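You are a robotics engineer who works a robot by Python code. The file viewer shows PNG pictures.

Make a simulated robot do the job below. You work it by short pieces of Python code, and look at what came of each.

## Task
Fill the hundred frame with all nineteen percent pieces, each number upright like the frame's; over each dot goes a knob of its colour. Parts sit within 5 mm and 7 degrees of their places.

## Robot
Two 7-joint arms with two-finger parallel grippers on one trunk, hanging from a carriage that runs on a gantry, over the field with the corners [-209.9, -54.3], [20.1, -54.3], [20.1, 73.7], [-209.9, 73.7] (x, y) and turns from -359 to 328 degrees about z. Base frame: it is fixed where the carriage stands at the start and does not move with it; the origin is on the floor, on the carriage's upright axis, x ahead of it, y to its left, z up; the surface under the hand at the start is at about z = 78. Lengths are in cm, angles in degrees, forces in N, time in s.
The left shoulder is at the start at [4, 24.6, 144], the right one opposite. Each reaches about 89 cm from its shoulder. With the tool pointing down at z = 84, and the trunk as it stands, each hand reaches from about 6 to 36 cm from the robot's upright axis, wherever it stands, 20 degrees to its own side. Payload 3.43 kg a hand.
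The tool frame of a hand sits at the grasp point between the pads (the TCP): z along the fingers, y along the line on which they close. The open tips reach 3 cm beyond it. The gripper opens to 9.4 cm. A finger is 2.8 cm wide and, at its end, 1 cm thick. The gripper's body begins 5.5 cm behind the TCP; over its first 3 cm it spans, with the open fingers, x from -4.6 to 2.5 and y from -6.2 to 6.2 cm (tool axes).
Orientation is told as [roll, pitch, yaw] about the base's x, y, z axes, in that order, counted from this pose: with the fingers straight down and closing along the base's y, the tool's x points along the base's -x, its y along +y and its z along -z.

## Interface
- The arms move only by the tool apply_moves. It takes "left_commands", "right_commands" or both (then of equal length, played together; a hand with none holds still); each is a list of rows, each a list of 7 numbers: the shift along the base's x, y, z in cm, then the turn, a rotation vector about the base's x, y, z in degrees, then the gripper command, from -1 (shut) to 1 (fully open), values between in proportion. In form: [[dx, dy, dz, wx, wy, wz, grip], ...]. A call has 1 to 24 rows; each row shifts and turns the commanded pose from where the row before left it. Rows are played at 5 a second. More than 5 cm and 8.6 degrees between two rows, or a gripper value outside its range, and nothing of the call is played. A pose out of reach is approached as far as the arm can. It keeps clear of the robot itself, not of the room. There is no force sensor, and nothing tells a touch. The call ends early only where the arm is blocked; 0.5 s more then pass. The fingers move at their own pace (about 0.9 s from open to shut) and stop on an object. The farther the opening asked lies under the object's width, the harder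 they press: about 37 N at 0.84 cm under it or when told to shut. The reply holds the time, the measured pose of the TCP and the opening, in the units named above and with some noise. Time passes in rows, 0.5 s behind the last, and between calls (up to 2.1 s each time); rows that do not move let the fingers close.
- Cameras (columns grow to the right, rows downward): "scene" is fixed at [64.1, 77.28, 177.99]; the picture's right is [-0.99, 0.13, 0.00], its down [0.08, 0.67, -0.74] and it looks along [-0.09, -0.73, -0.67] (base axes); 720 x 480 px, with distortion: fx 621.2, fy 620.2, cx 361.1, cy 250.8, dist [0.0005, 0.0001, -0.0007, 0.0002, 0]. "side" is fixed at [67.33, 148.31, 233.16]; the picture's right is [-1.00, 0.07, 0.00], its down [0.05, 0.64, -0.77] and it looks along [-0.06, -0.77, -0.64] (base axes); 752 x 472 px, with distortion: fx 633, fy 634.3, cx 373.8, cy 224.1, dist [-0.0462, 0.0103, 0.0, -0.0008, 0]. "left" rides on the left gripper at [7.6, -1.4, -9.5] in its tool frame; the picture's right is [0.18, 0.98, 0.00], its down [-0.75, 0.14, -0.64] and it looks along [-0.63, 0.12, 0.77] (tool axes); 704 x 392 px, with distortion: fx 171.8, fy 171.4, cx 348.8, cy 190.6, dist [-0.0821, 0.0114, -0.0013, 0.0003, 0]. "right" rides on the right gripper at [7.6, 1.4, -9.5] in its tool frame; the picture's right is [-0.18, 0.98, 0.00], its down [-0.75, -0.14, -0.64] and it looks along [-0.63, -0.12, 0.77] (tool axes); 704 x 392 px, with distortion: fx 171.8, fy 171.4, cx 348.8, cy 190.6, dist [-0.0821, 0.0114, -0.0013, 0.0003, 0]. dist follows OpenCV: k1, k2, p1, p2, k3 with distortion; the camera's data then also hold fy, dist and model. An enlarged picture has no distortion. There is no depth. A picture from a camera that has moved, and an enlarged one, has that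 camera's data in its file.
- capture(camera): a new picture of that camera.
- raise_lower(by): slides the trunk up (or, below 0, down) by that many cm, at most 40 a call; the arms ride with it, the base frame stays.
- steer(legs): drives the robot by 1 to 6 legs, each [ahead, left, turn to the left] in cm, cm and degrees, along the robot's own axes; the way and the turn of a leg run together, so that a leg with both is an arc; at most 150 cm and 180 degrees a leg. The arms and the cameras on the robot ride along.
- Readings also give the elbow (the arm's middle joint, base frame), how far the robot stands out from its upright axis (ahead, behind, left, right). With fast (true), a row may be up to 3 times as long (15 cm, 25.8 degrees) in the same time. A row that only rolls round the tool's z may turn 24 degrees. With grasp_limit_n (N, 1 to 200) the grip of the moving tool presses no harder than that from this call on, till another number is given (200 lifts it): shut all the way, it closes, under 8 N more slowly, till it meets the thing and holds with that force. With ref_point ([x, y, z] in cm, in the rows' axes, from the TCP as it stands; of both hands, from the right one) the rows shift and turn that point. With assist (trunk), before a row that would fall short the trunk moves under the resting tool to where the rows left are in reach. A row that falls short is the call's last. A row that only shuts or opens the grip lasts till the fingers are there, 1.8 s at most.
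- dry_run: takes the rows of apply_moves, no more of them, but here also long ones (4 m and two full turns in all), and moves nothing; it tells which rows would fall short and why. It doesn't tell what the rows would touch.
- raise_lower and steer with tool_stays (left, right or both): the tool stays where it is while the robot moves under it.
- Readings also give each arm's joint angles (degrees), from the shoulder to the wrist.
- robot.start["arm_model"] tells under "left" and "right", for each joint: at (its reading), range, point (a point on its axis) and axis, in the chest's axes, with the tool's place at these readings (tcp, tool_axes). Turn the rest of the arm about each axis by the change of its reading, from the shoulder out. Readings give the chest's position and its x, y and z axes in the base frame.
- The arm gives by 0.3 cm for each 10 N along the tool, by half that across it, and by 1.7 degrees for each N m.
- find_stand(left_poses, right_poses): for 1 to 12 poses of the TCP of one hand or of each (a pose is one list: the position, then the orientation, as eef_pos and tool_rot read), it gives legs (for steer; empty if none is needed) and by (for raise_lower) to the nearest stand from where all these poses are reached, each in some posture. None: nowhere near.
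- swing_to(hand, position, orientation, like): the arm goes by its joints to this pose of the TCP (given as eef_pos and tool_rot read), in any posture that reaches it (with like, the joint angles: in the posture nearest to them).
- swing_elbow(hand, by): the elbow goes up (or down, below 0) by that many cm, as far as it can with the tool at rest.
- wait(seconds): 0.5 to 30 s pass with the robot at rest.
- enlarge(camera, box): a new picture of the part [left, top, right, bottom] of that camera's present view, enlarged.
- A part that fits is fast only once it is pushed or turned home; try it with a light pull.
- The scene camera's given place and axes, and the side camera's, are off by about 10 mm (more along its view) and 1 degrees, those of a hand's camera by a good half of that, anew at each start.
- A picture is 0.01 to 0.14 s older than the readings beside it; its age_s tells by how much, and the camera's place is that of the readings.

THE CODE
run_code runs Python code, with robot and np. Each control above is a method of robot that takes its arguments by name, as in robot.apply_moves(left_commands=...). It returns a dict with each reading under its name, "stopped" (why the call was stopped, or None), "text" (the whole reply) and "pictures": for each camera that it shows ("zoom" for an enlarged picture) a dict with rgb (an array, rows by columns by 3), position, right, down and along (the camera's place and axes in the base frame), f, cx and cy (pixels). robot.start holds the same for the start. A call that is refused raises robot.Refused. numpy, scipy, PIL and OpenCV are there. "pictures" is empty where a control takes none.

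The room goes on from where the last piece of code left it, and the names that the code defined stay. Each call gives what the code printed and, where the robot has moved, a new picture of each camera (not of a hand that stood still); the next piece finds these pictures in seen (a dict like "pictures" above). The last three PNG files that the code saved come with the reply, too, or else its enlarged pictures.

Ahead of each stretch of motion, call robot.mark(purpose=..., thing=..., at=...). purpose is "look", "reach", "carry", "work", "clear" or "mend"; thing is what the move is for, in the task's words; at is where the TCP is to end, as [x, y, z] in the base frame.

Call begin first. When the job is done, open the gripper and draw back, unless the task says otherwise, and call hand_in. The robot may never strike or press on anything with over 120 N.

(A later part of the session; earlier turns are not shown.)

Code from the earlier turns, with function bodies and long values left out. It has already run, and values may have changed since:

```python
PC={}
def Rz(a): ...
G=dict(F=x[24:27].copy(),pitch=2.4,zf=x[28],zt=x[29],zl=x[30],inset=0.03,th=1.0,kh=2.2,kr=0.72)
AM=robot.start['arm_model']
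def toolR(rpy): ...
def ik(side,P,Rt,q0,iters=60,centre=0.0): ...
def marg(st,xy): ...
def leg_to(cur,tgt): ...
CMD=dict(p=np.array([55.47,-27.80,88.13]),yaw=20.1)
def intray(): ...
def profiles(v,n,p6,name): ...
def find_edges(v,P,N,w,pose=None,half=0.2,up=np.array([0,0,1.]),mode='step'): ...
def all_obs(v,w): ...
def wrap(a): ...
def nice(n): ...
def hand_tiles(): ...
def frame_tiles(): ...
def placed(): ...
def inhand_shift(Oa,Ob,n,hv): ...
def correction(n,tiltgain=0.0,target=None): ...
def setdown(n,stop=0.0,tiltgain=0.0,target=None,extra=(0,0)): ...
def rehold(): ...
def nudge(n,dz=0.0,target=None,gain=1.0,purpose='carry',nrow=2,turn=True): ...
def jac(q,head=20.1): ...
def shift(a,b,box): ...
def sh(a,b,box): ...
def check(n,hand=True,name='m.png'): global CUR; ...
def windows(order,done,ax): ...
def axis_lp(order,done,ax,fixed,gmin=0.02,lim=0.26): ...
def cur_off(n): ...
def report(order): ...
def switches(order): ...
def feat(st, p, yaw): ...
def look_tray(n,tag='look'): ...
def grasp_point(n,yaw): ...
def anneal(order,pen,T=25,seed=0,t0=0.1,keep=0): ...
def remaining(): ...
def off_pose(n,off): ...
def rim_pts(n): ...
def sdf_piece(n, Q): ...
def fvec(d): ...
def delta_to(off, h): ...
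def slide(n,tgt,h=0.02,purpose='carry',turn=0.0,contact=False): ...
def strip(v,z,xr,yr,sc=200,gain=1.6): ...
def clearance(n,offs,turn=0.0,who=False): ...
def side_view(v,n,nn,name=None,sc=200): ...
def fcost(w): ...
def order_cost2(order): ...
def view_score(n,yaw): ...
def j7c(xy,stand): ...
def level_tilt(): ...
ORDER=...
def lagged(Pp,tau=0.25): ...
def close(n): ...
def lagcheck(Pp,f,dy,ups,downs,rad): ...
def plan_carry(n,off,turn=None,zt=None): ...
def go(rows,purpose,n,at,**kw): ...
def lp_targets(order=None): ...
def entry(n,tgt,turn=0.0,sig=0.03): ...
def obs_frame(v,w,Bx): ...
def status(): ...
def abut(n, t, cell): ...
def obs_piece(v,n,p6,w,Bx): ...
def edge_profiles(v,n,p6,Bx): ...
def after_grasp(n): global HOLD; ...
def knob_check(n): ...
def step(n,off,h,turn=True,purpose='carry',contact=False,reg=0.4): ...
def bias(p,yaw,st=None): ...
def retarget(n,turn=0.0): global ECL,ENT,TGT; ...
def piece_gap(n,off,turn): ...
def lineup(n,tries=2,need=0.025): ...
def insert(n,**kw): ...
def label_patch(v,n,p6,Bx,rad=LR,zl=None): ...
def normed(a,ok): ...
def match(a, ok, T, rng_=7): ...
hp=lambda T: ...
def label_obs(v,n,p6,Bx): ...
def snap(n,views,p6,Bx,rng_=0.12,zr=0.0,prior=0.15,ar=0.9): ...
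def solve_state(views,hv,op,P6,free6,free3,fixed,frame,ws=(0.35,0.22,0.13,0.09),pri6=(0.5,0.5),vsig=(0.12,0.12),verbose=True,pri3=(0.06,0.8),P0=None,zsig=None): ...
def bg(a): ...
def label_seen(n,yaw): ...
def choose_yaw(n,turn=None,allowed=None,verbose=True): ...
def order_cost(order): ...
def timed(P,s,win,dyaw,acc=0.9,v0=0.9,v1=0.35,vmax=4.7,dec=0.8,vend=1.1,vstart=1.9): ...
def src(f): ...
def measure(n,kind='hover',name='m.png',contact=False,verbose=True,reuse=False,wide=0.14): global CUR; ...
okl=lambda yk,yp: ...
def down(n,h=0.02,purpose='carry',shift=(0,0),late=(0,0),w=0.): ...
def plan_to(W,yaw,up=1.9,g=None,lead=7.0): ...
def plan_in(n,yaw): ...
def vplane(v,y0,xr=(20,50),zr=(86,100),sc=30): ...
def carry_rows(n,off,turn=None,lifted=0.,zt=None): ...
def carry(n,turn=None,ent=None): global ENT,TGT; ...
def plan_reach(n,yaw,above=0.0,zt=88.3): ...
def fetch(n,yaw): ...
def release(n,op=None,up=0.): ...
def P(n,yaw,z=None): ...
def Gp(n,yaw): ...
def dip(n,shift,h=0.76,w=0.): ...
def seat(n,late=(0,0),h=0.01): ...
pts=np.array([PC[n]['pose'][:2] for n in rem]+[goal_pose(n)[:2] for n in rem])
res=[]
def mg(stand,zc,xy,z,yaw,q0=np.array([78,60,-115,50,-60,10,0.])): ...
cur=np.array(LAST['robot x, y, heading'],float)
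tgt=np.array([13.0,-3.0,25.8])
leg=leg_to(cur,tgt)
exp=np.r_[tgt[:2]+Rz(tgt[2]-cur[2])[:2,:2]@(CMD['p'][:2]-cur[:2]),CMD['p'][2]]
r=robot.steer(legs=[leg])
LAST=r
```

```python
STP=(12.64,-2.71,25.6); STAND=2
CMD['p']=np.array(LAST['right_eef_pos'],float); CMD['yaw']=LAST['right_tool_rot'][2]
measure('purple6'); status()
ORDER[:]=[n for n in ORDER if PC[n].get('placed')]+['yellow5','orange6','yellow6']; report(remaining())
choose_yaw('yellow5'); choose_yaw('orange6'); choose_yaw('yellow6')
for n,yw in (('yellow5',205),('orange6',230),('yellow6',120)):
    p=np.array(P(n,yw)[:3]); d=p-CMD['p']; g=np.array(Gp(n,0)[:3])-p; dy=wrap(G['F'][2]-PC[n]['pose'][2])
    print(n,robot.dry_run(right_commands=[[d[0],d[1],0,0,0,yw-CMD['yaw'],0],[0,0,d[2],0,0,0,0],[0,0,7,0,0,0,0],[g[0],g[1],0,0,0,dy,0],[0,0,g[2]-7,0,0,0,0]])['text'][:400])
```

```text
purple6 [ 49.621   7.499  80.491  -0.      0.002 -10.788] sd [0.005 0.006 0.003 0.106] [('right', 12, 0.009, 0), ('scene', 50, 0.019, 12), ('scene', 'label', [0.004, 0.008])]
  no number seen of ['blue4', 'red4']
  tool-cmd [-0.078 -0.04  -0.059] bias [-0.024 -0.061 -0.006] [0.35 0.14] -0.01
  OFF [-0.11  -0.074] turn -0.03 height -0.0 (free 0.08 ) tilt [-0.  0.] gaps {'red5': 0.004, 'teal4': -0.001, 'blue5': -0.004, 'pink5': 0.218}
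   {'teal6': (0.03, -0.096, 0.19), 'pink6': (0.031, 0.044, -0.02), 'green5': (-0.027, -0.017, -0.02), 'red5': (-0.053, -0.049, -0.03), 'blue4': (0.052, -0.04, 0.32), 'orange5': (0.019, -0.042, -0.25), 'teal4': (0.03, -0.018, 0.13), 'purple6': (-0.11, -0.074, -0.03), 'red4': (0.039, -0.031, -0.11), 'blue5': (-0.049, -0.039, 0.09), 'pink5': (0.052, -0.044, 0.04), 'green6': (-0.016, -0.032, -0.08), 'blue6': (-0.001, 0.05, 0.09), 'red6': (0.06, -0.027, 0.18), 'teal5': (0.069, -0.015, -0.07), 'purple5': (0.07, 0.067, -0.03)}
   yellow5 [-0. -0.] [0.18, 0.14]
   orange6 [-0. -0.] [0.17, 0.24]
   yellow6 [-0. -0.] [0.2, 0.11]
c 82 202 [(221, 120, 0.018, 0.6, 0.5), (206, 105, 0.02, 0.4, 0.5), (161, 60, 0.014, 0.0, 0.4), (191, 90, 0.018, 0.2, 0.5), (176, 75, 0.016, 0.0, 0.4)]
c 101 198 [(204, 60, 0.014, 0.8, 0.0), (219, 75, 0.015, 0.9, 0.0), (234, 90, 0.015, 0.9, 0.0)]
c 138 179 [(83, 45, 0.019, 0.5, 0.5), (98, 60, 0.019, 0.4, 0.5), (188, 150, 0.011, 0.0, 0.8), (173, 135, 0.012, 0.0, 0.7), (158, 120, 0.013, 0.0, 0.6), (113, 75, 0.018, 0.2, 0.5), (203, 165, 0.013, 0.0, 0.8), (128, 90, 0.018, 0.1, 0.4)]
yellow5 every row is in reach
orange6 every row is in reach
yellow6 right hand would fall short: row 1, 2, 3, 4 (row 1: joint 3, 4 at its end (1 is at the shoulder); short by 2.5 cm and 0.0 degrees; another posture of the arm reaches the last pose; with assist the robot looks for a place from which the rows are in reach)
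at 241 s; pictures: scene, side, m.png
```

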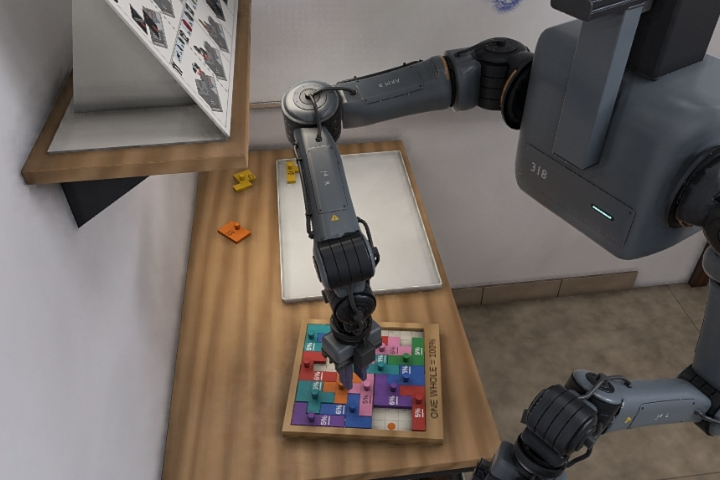

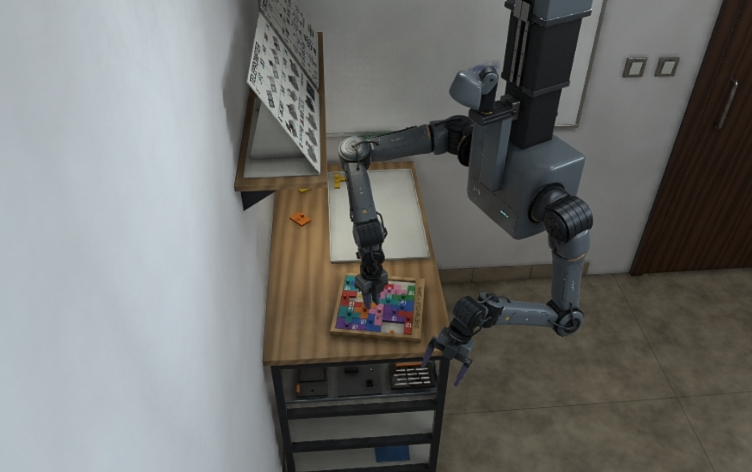

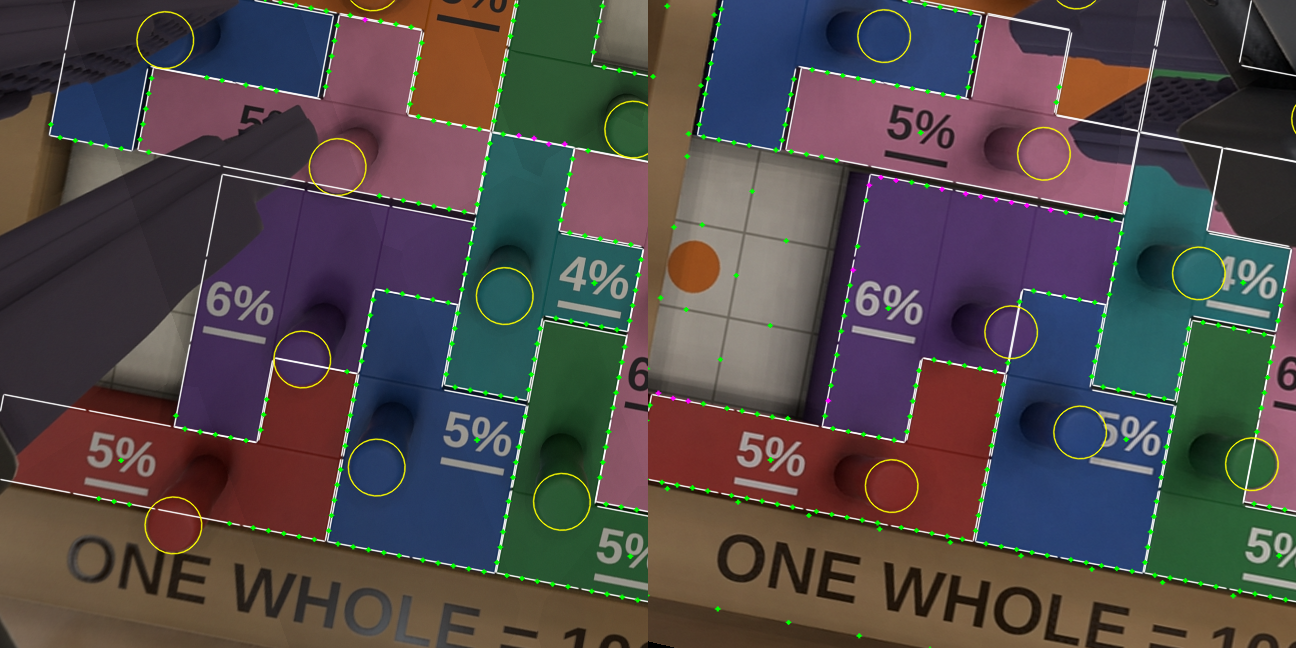

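```python
n='yellow5'; rows,B=plan_reach(n,221.,zt=88.3); assert len(rows)<=24
go(rows,'reach',n,B); knob_check(n); close(n)
```

```text
rows 22 lag [0.19]
t 246.2 stopped None pos [65.86, -70.69, 82.87] rot [0.3, 0.1, -138.7] open 3.17 q [62.7, 81.8, -122.6, 38.9, -40.1, 38.9, -128.7] chest [12.79, -2.85, 127.61]
   rows 22 cmd [ 65.926 -70.855  82.93 ] 221.0 err [-0.07  0.17 -0.06]
  knob in the tool [0.076 0.035 3.289] edge points 34
t 247.6 stopped None pos [65.87, -70.71, 82.89] rot [0.3, 0.1, -138.7] open 1.26 q [62.8, 81.9, -122.6, 38.9, -40.1, 38.8, -128.7] chest [12.79, -2.86, 127.61]
   rows 1 cmd [ 65.926 -70.855  82.93 ] 221.0 err [-0.06  0.15 -0.04]
   yellow5 [ 65.894 -70.705  79.496  -0.014   0.01   90.218] sd [0.008 0.01  0.003 0.147] [('right', 24, 0.007, 0), ('right', 'label', [0.002, 0.001]), ('scene', 36, 0.018, 8), ('scene', 'label', [-0.002, -0.003])]
  moved by grasp [-0.033  0.049  0.216] in hand [ 0.091 -0.035  3.28 ] tool-cmd [-0.094  0.074 -0.154] [0.323 0.096] 0.42 ref pts 11
at 248 s; pictures: scene, right, side, g.png
```

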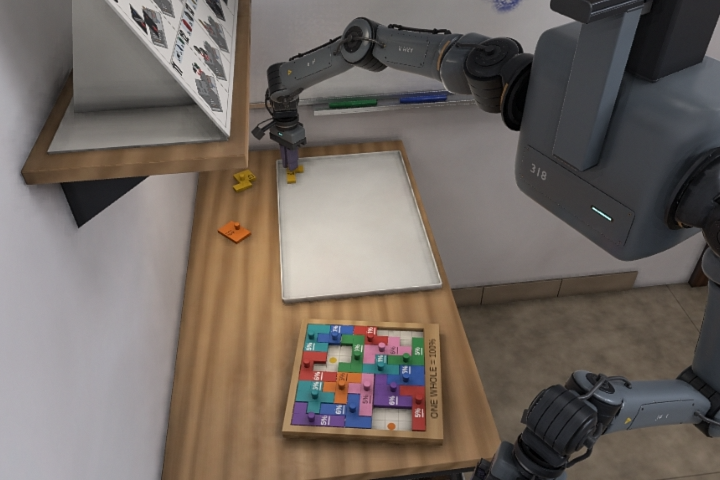

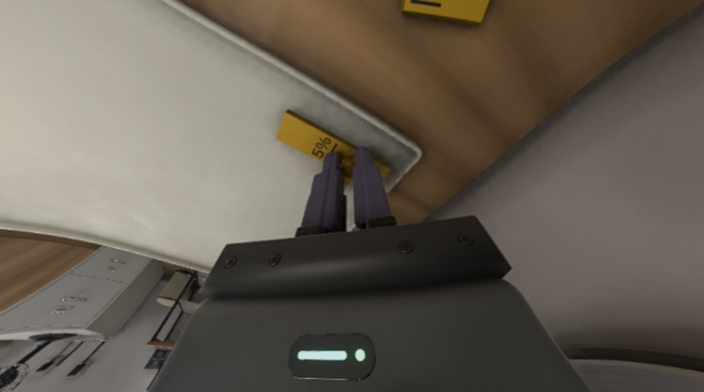

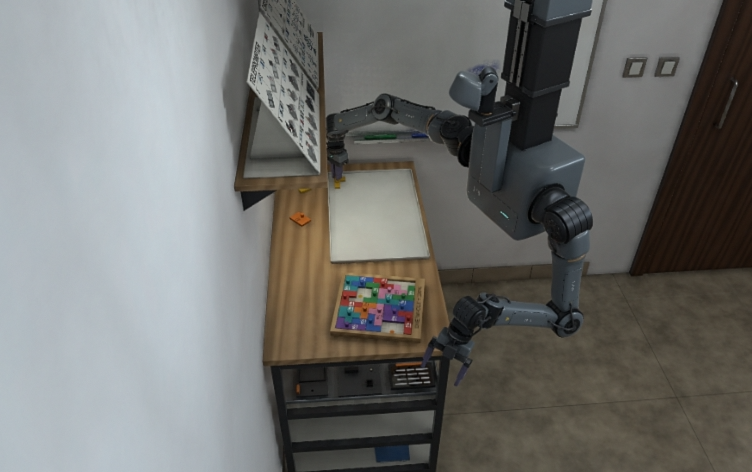

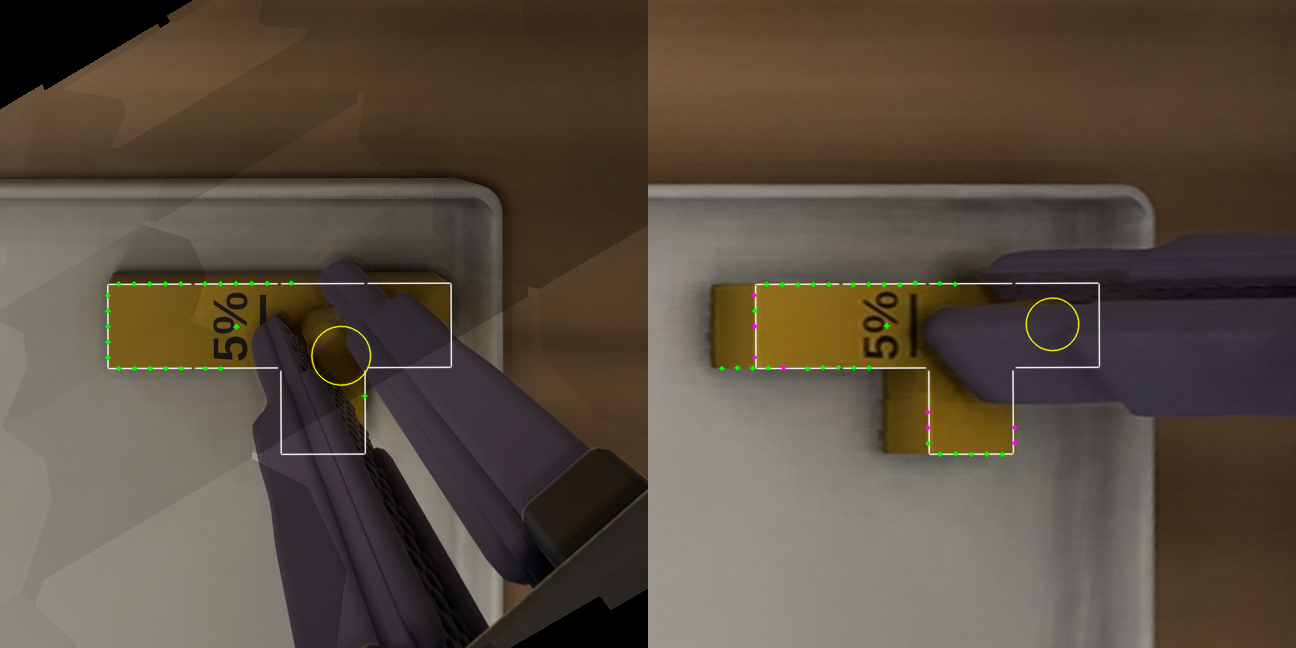

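```python
carry('yellow5')
```

```text
rows 23 lag [0.   0.09 0.26]
t 252.5 stopped None pos [44.64, -6.11, 85.51] rot [0.1, -0.1, 120.3] open 1.26 q [79.8, 38.3, -115.8, 129.6, -69.2, -26.1, 83.5] chest [12.77, -2.68, 128.29]
   rows 23 cmd [44.719 -6.057 85.511] 120.03 err [-0.08 -0.05 -0.  ]
   yellow5 [ 44.569  -6.206  82.158  -0.      0.024 -11.029] sd [0.005 0.008 0.008 0.125] [('right', 24, 0.004, 3), ('right', 'label', [0.002, -0.009]), ('scene', 48, 0.008, 4), ('scene', 'label', [0.001, 0.005])]
  slip in hand [ 0.002  0.006 -0.012 -0.116 -0.007 -0.118]
  tool-cmd [-0.215 -0.087 -0.059] bias [-0.078 -0.028 -0.04 ] [0.29 0.  ] 0.26
  OFF [-0.121 -0.078] turn -0.29 height 1.667 (free 1.66 ) tilt [-0.    0.02] gaps {'near': -0.067, 'right': -0.048, 'pink6': 0.183, 'green5': -0.016, 'red4': 0.138}
target [-0.    -0.001] entry [ 0.01 -0.01] p 0.854 clear 0.043
at 253 s; pictures: scene, right, side, m.png
```

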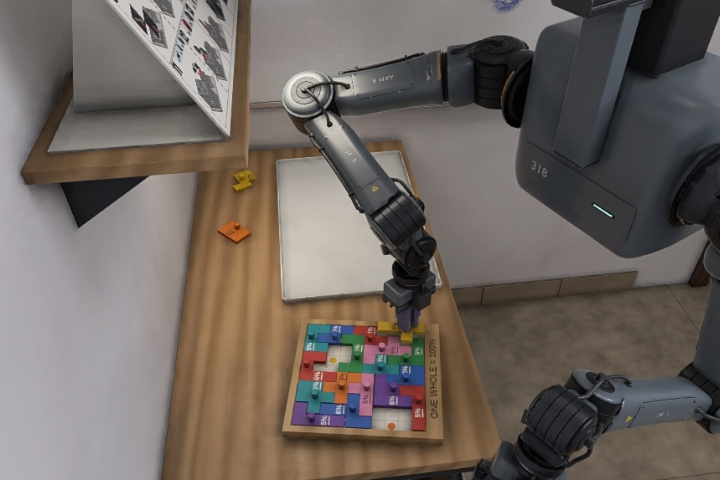

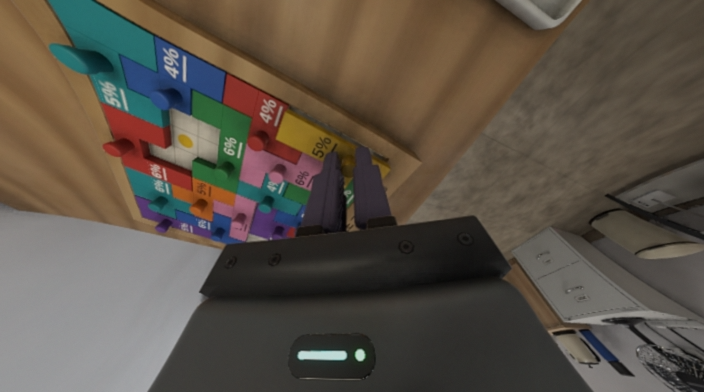

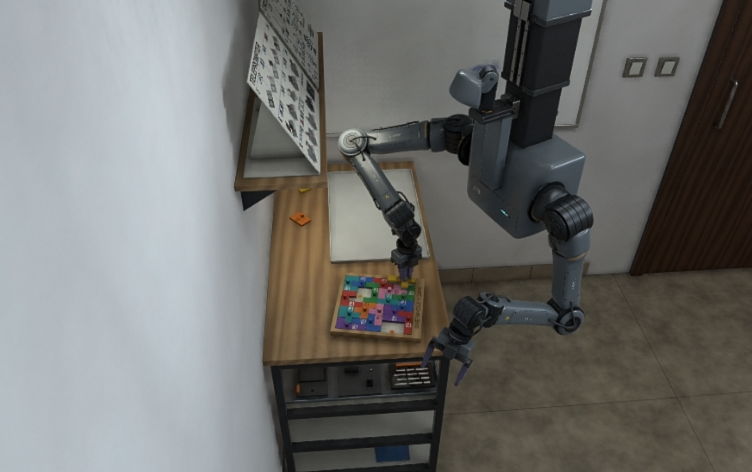

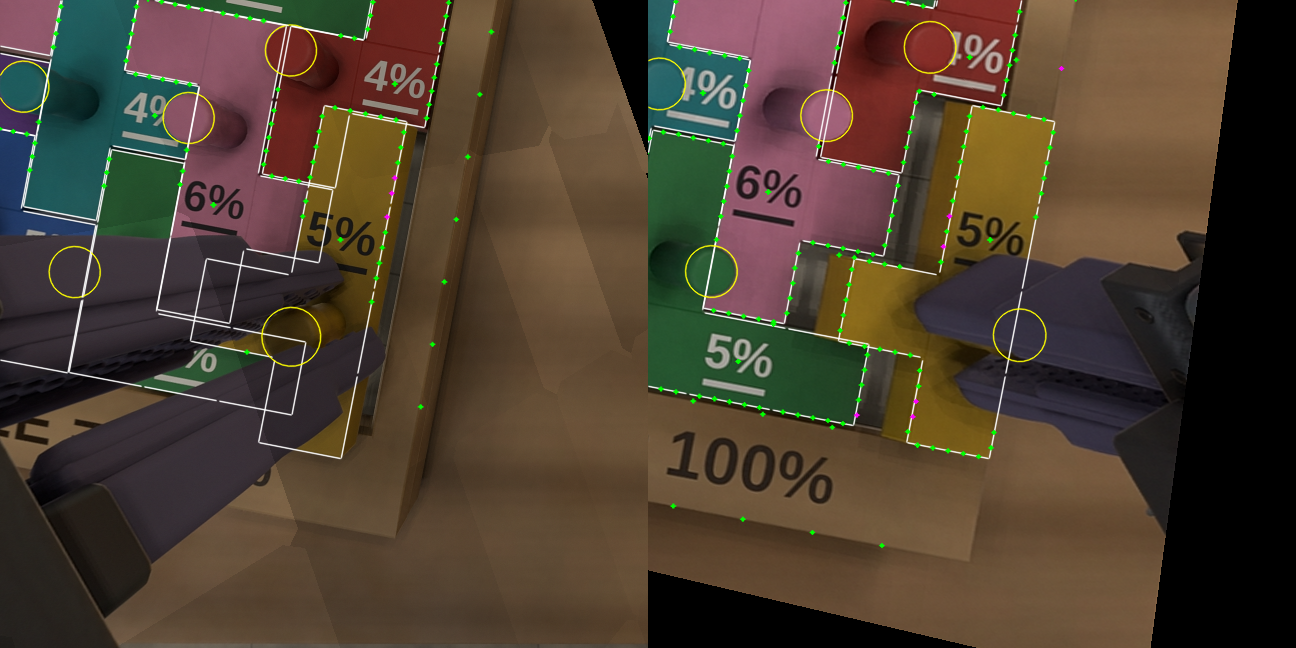

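```python
step('yellow5',np.array([-0.015,-0.035]),1.15,reg=0.,turn=False); retarget('yellow5')
```

```text
step [ 0.113  0.022 -0.517] 0.0
t 253.4 stopped None pos [44.75, -6.07, 84.97] rot [0.1, 0.0, 120.3] open 1.26 q [79.2, 38.3, -116.0, 128.8, -68.6, -26.6, 82.5] chest [12.78, -2.68, 128.29]
   rows 3 cmd [44.832 -6.035 84.994] 120.03 err [-0.08 -0.04 -0.02]
   yellow5 [ 44.71   -6.15   81.613  -0.002   0.258 -11.181] sd [0.005 0.009 0.009 0.129] [('right', 24, 0.012, 0), ('right', 'label', [-0.006, -0.026]), ('scene', 47, 0.008, 7), ('scene', 'label', [0.004, 0.01])]
  slip in hand [ 0.018  0.042 -0.024 -0.022  0.274 -0.207]
  tool-cmd [-0.202 -0.097 -0.066] bias [-0.179 -0.072 -0.053] [ 0.25 -0.01] 0.33
  OFF [0.007 0.002] turn -0.44 height 1.122 (free 1.09 ) tilt [-0.    0.26] gaps {'near': 0.058, 'right': 0.015, 'pink6': 0.052, 'green5': 0.024, 'red4': 0.069}
target [-0.    -0.001] entry [ 0.01 -0.01] p 0.86 clear 0.044
at 253 s; pictures: scene, right, side, m.png
```

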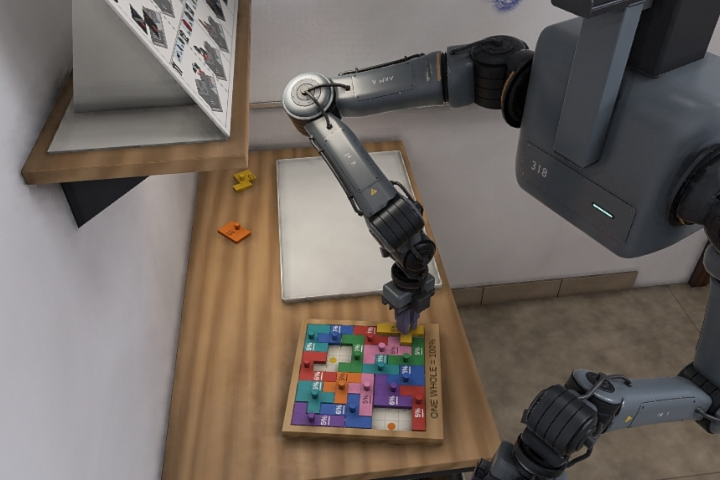

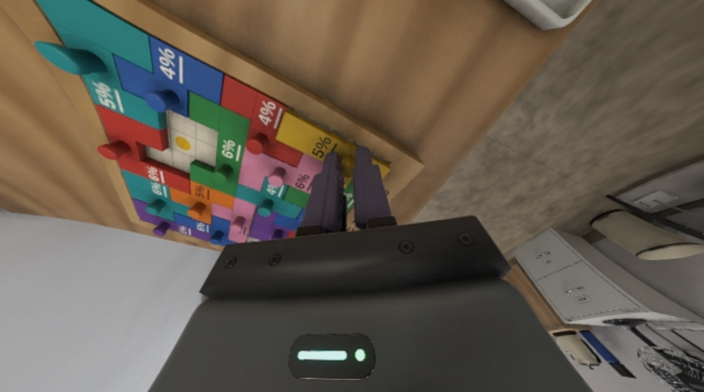

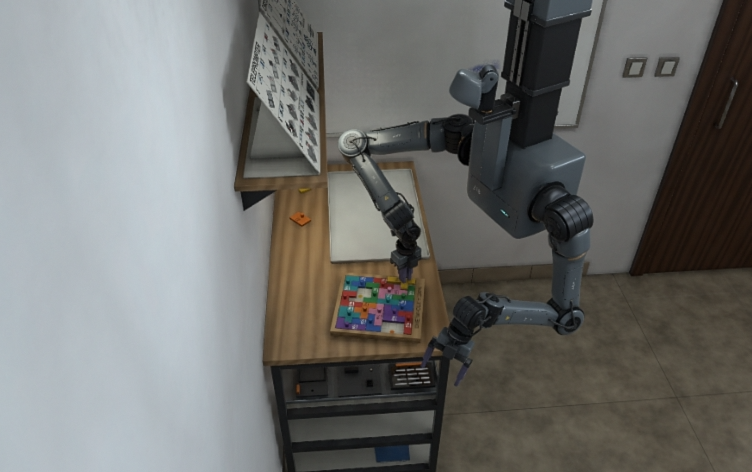

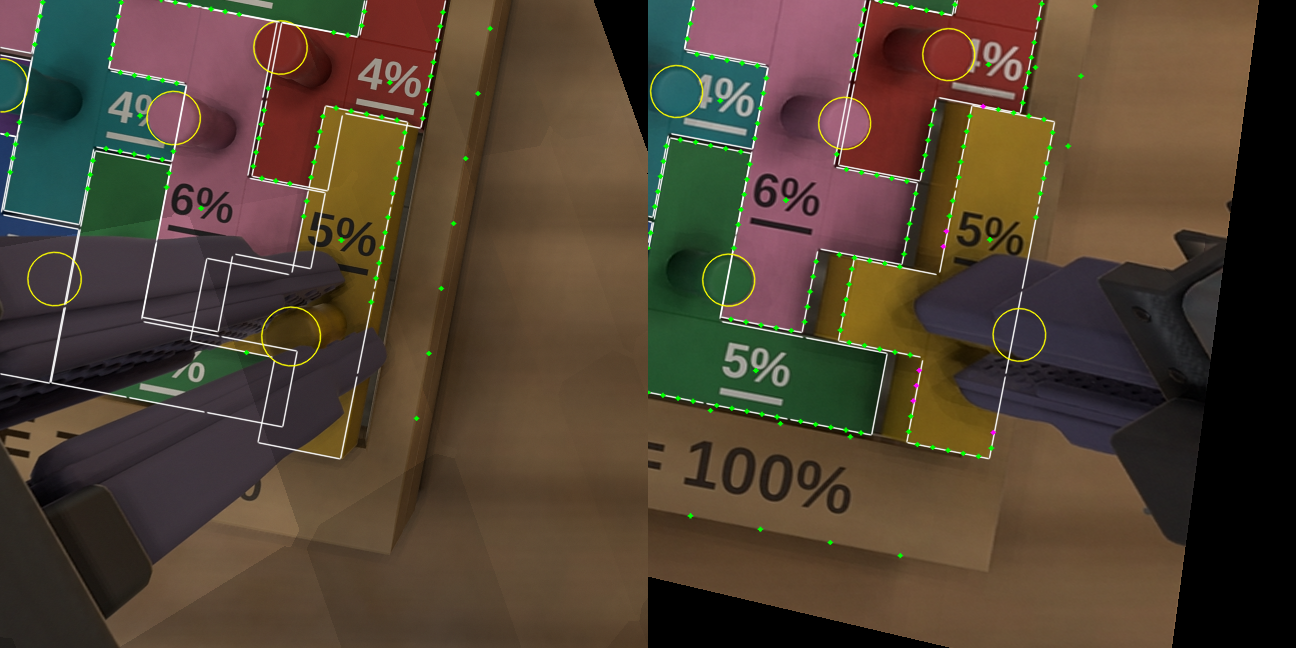

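```python
dip('yellow5',(-0.01,-0.005))
if CUR['h']<0.86 and CUR['zfree']<0.88:
    seat('yellow5',late=np.clip(np.array([0.0,-0.01])-CUR['off'],-0.05,0.05)*0.5)
```

```text
t 254.5 stopped None pos [44.77, -5.93, 84.62] rot [0.2, 0.0, 120.2] open 1.26 q [78.7, 38.1, -116.1, 128.1, -68.2, -26.9, 82.0] chest [12.77, -2.68, 128.29]
   rows 4 cmd [44.821 -6.038 84.631] 120.03 err [-0.05  0.11 -0.01]
   yellow5 [ 44.716  -6.064  81.218   0.172   0.565 -10.98 ] sd [0.005 0.008 0.008 0.123] [('right', 24, 0.009, 0), ('right', 'label', [-0.002, -0.023]), ('scene', 48, 0.009, 1), ('scene', 'label', [-0.0, 0.01])]
  shifted green5 [0.004 0.055] -0.18 [('scene', [-0.001, 0.068])]
  slip in hand [-0.018  0.019 -0.023  0.169  0.292  0.188]
  tool-cmd [-0.171 -0.013 -0.078] bias [-0.182 -0.083 -0.06 ] [ 0.26 -0.  ] 0.3
  OFF [-0.003  0.088] turn -0.24 height 0.727 (free 0.69 ) tilt [0.17 0.56] gaps {'near': 0.052, 'right': 0.123, 'pink6': 0.023, 'green5': 0.016, 'red4': -0.01}
t 255.4 stopped None pos [44.75, -6.05, 83.93] rot [-0.1, -0.2, 120.4] open 1.26 q [77.8, 38.1, -116.5, 127.2, -67.4, -27.7, 81.0] chest [12.78, -2.68, 128.29]
   rows 3 cmd [44.818 -6.062 83.914] 120.03 err [-0.07  0.01  0.02]
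   yellow5 [ 44.715  -6.098  80.512   0.337   0.135 -10.933] sd [0.005 0.009 0.008 0.133] [('right', 24, 0.013, 0), ('right', 'label', [0.001, -0.006]), ('scene', 23, 0.007, 2), ('scene', 'label', [-0.002, 0.015])]
  slip in hand [-0.001 -0.011 -0.006  0.118 -0.377  0.025]
  tool-cmd [-0.174 -0.005 -0.065] bias [-0.182 -0.083 -0.06 ] [0.18 0.  ] 0.3
  OFF [0.002 0.053] turn -0.2 height 0.021 (free 0.03 ) tilt [0.34 0.14] gaps {'near': 0.058, 'right': 0.093, 'pink6': 0.053, 'green5': 0.052, 'red4': 0.029}
   {'teal6': (0.03, -0.1, 0.2), 'pink6': (0.027, 0.043, -0.07), 'green5': (-0.026, 0.044, -0.27), 'red5': (-0.053, -0.045, -0.02), 'blue4': (0.056, -0.045, 0.19), 'orange5': (0.018, -0.05, -0.25), 'teal4': (0.03, -0.024, -0.04), 'purple6': (-0.108, -0.073, -0.05), 'red4': (0.026, -0.008, -0.44), 'blue5': (-0.046, -0.021, -0.03), 'pink5': (0.048, -0.043, 0.0), 'green6': (-0.013, -0.042, -0.15), 'blue6': (0.001, 0.047, 0.12), 'red6': (0.054, -0.038, 0.16), 'teal5': (0.065, -0.023, -0.07), 'purple5': (0.064, 0.062, -0.11)}
at 255 s; pictures: scene, right, side, m.png
```

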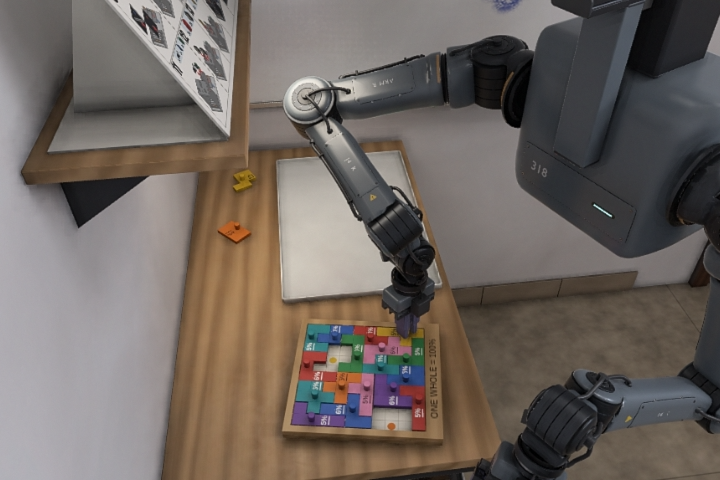

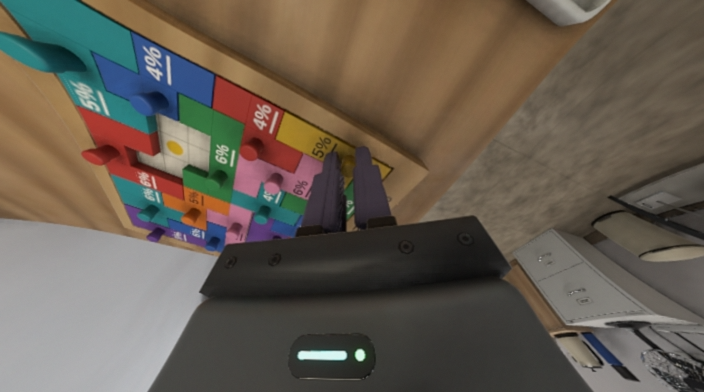

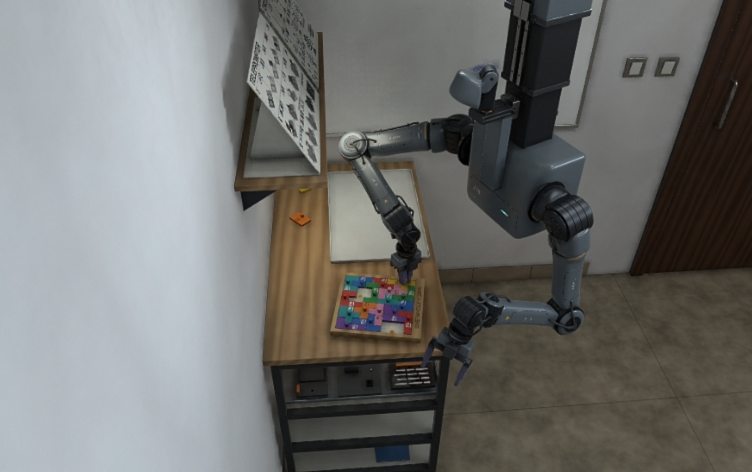

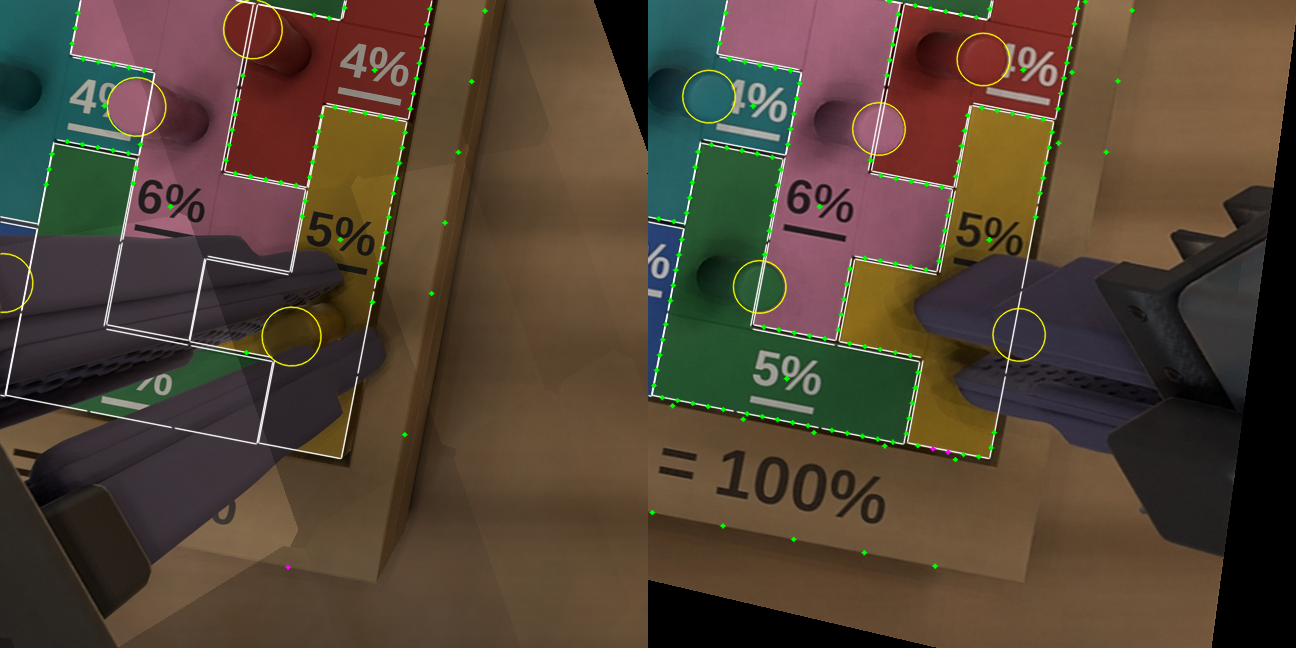

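```python
release('yellow5',up=2.2); assert abs(CUR['zfree'])<0.15
report(remaining())
fetch('orange6',230)
```

```text
t 256.9 stopped None pos [44.74, -6.2, 86.07] rot [0.3, 0.2, 120.0] open 3.15 q [81.9, 38.2, -115.9, 130.9, -70.0, -24.4, 85.4] chest [12.78, -2.74, 127.77]
   rows 3 cmd [44.818 -6.062 86.114] 120.03 err [-0.08 -0.14 -0.04]
   yellow5 [ 44.723  -6.147  80.491   0.001   0.002 -11.152] sd [0.005 0.006 0.003 0.082] [('right', 36, 0.007, 0), ('right', 'label', [0.0, -0.004]), ('scene', 23, 0.009, 1), ('scene', 'label', [-0.001, 0.016])]
  tool-cmd [-0.114 -0.114 -0.085] bias [-0.182 -0.083 -0.06 ] [0.34 0.23] -0.05
  OFF [0.019 0.005] turn -0.42 height 0.0 (free 0.0 ) tilt [0. 0.] gaps {'near': 0.07, 'right': 0.022, 'pink6': 0.041, 'green5': 0.082, 'red4': 0.047}
   {'teal6': (0.03, -0.105, 0.18), 'pink6': (0.027, 0.04, -0.07), 'green5': (-0.029, 0.039, -0.24), 'red5': (-0.053, -0.047, -0.02), 'blue4': (0.055, -0.046, 0.17), 'yellow5': (0.019, 0.005, -0.42), 'orange5': (0.018, -0.052, -0.24), 'teal4': (0.03, -0.027, -0.04), 'purple6': (-0.11, -0.075, -0.06), 'red4': (0.026, -0.009, -0.47), 'blue5': (-0.046, -0.02, -0.06), 'pink5': (0.048, -0.044, -0.0), 'green6': (-0.014, -0.044, -0.16), 'blue6': (0.001, 0.044, 0.13), 'red6': (0.055, -0.04, 0.15), 'teal5': (0.063, -0.024, -0.06), 'purple5': (0.065, 0.06, -0.11)}
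   orange6 [-0. -0.] [0.17, 0.24]
   yellow6 [-0.    -0.004] [0.19, 0.12]
rows 20 lag [0.17]
t 261.3 stopped None pos [80.17, -46.7, 82.44] rot [0.1, 0.2, -129.9] open 3.15 q [80.8, 63.8, -125.5, 49.3, -51.4, 23.4, -119.4] chest [12.76, -2.77, 127.99]
   rows 20 cmd [ 80.221 -46.678  82.464] 230.0 err [-0.05 -0.02 -0.02]
  knob in the tool [0.068 0.    3.313] edge points 29
t 262.7 stopped None pos [80.19, -46.69, 82.45] rot [0.4, -0.1, -129.8] open 1.28 q [80.9, 63.7, -125.6, 49.4, -51.5, 22.9, -119.3] chest [12.76, -2.76, 127.99]
   rows 1 cmd [ 80.221 -46.678  82.464] 230.0 err [-0.03 -0.01 -0.01]
   orange6 [ 80.141 -46.629  78.993  -0.005   0.016 133.101] sd [0.009 0.009 0.003 0.161] [('right', 32, 0.003, 0), ('right', 'label', [-0.006, 0.002]), ('scene', 35, 0.006, 0), ('scene', 'label', [0.004, -0.003])]
  moved by grasp [0.016 0.019 0.184] in hand [ 0.101 -0.053  3.309] tool-cmd [-0.111 -0.041 -0.161] [ 0.329 -0.184] 0.21 ref pts 0
at 263 s; pictures: scene, right, side, m.png, g.png
```

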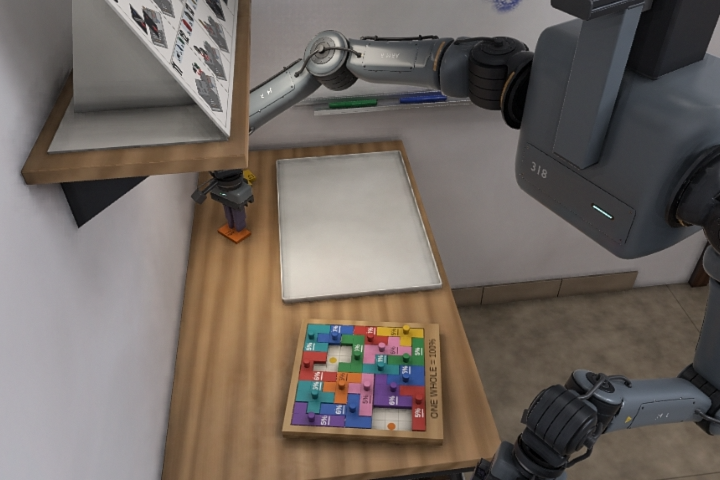

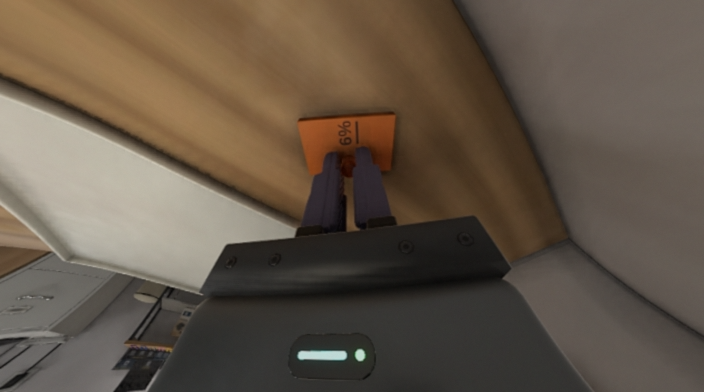

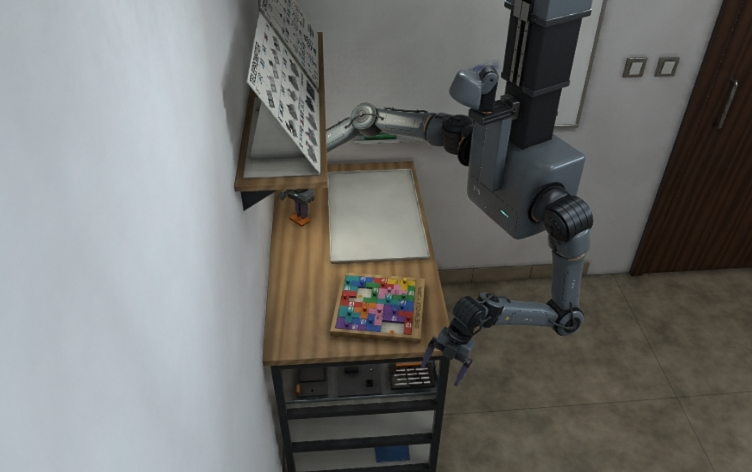

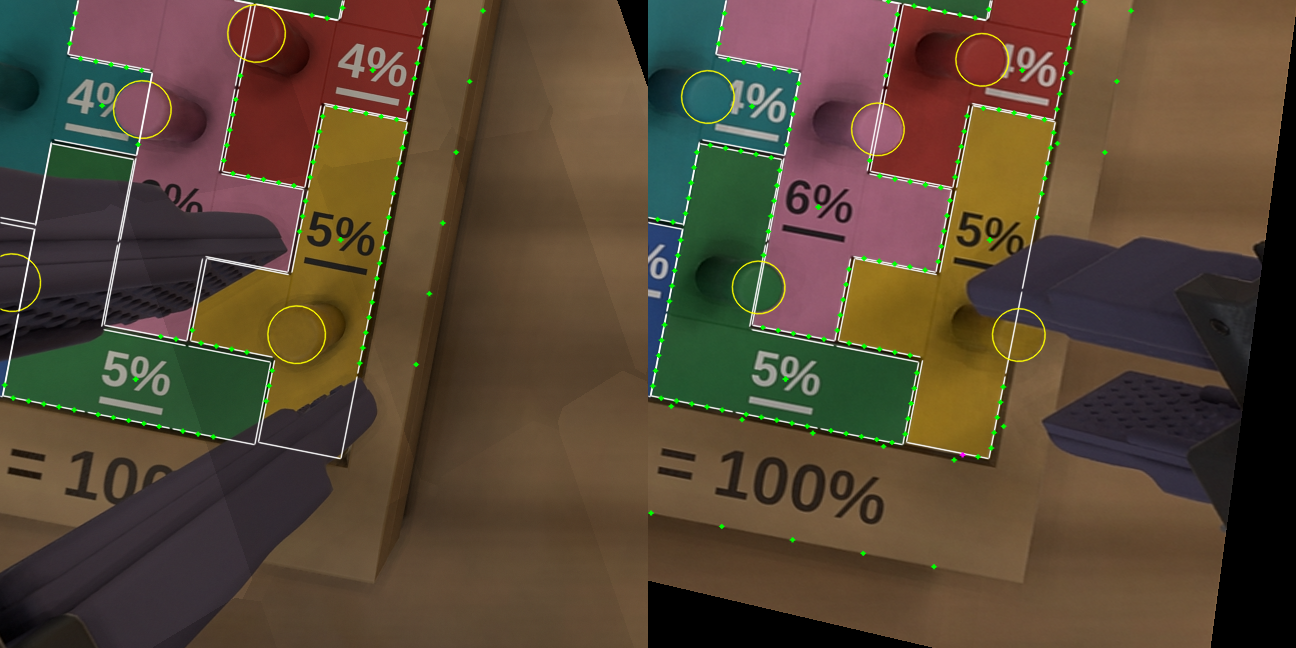

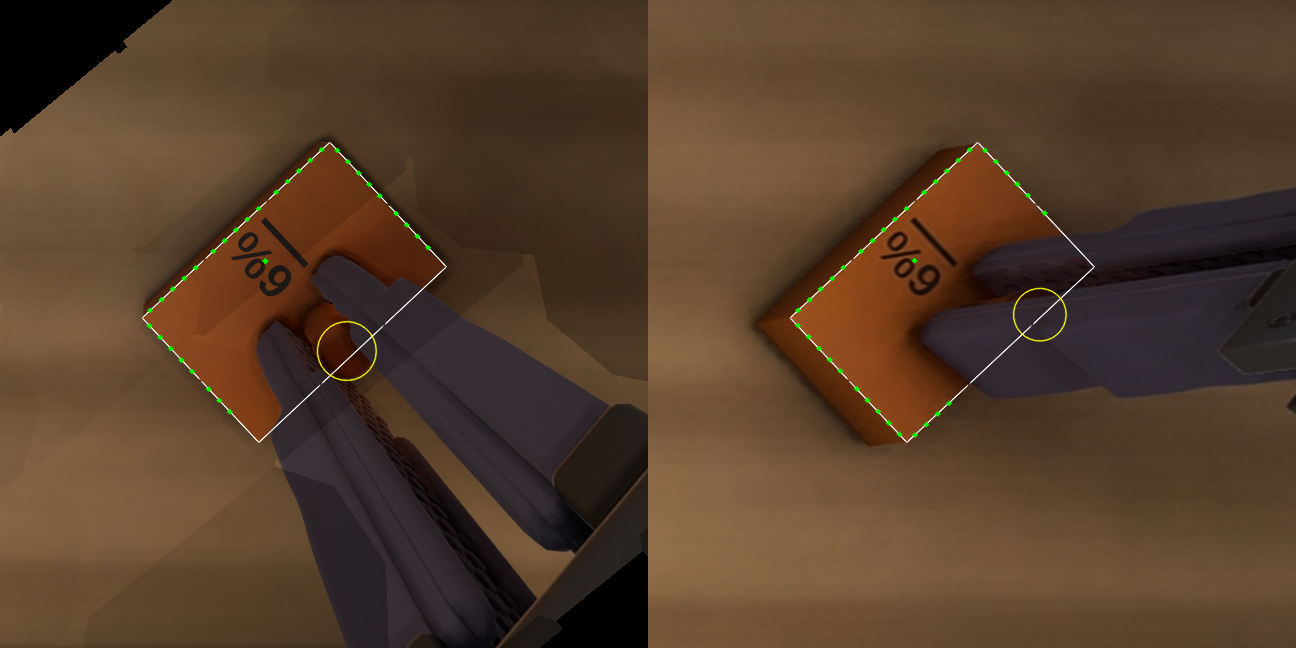

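```python
carry('orange6',ent=(-0.02,-0.035))
```

```text
rows 26 lag [0.   0.08 0.27]
rows 23 lag [0.3]
t 263.7 stopped None pos [80.19, -46.61, 86.36] rot [0.4, -0.1, -129.8] open 1.28 q [88.2, 67.4, -125.5, 54.3, -57.9, 19.7, -121.7] chest [12.77, -2.77, 127.99]
   rows 3 cmd [ 80.221 -46.678  86.464] 230.0 err [-0.03  0.07 -0.1 ]
t 268.8 stopped None pos [51.18, 14.8, 85.44] rot [0.1, 0.0, 86.2] open 1.28 q [82.4, 8.7, -109.3, 90.0, -69.6, -7.2, 110.6] chest [12.71, -2.74, 127.92]
   rows 23 cmd [51.234 14.776 85.569] 86.16 err [-0.05  0.02 -0.13]
   orange6 [ 51.125  14.672  82.079  -0.289  -0.089 -11.036] sd [0.006 0.008 0.01  0.138] [('right', 32, 0.006, 0), ('right', 'label', [-0.002, 0.004]), ('scene', 27, 0.019, 5)]
  no number seen of ['pink6', 'green5', 'yellow5', 'teal4', 'red4', 'blue5']
  slip in hand [ 0.001 -0.009  0.     0.088 -0.064 -0.144]
  tool-cmd [-0.136  0.023 -0.187] bias [-0.203 -0.089 -0.07 ] [0.29 0.22] 0.05
  OFF [0.032 0.049] turn -0.3 height 1.589 (free 1.59 ) tilt [-0.29 -0.09] gaps {'left': -0.008, 'red5': 0.121, 'purple6': 0.169, 'pink5': 0.08, 'blue6': 0.019}
target [-0. -0.] entry [-0.02 -0.02] p 0.988 clear 0.078
at 269 s; pictures: scene, right, side, m.png
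```

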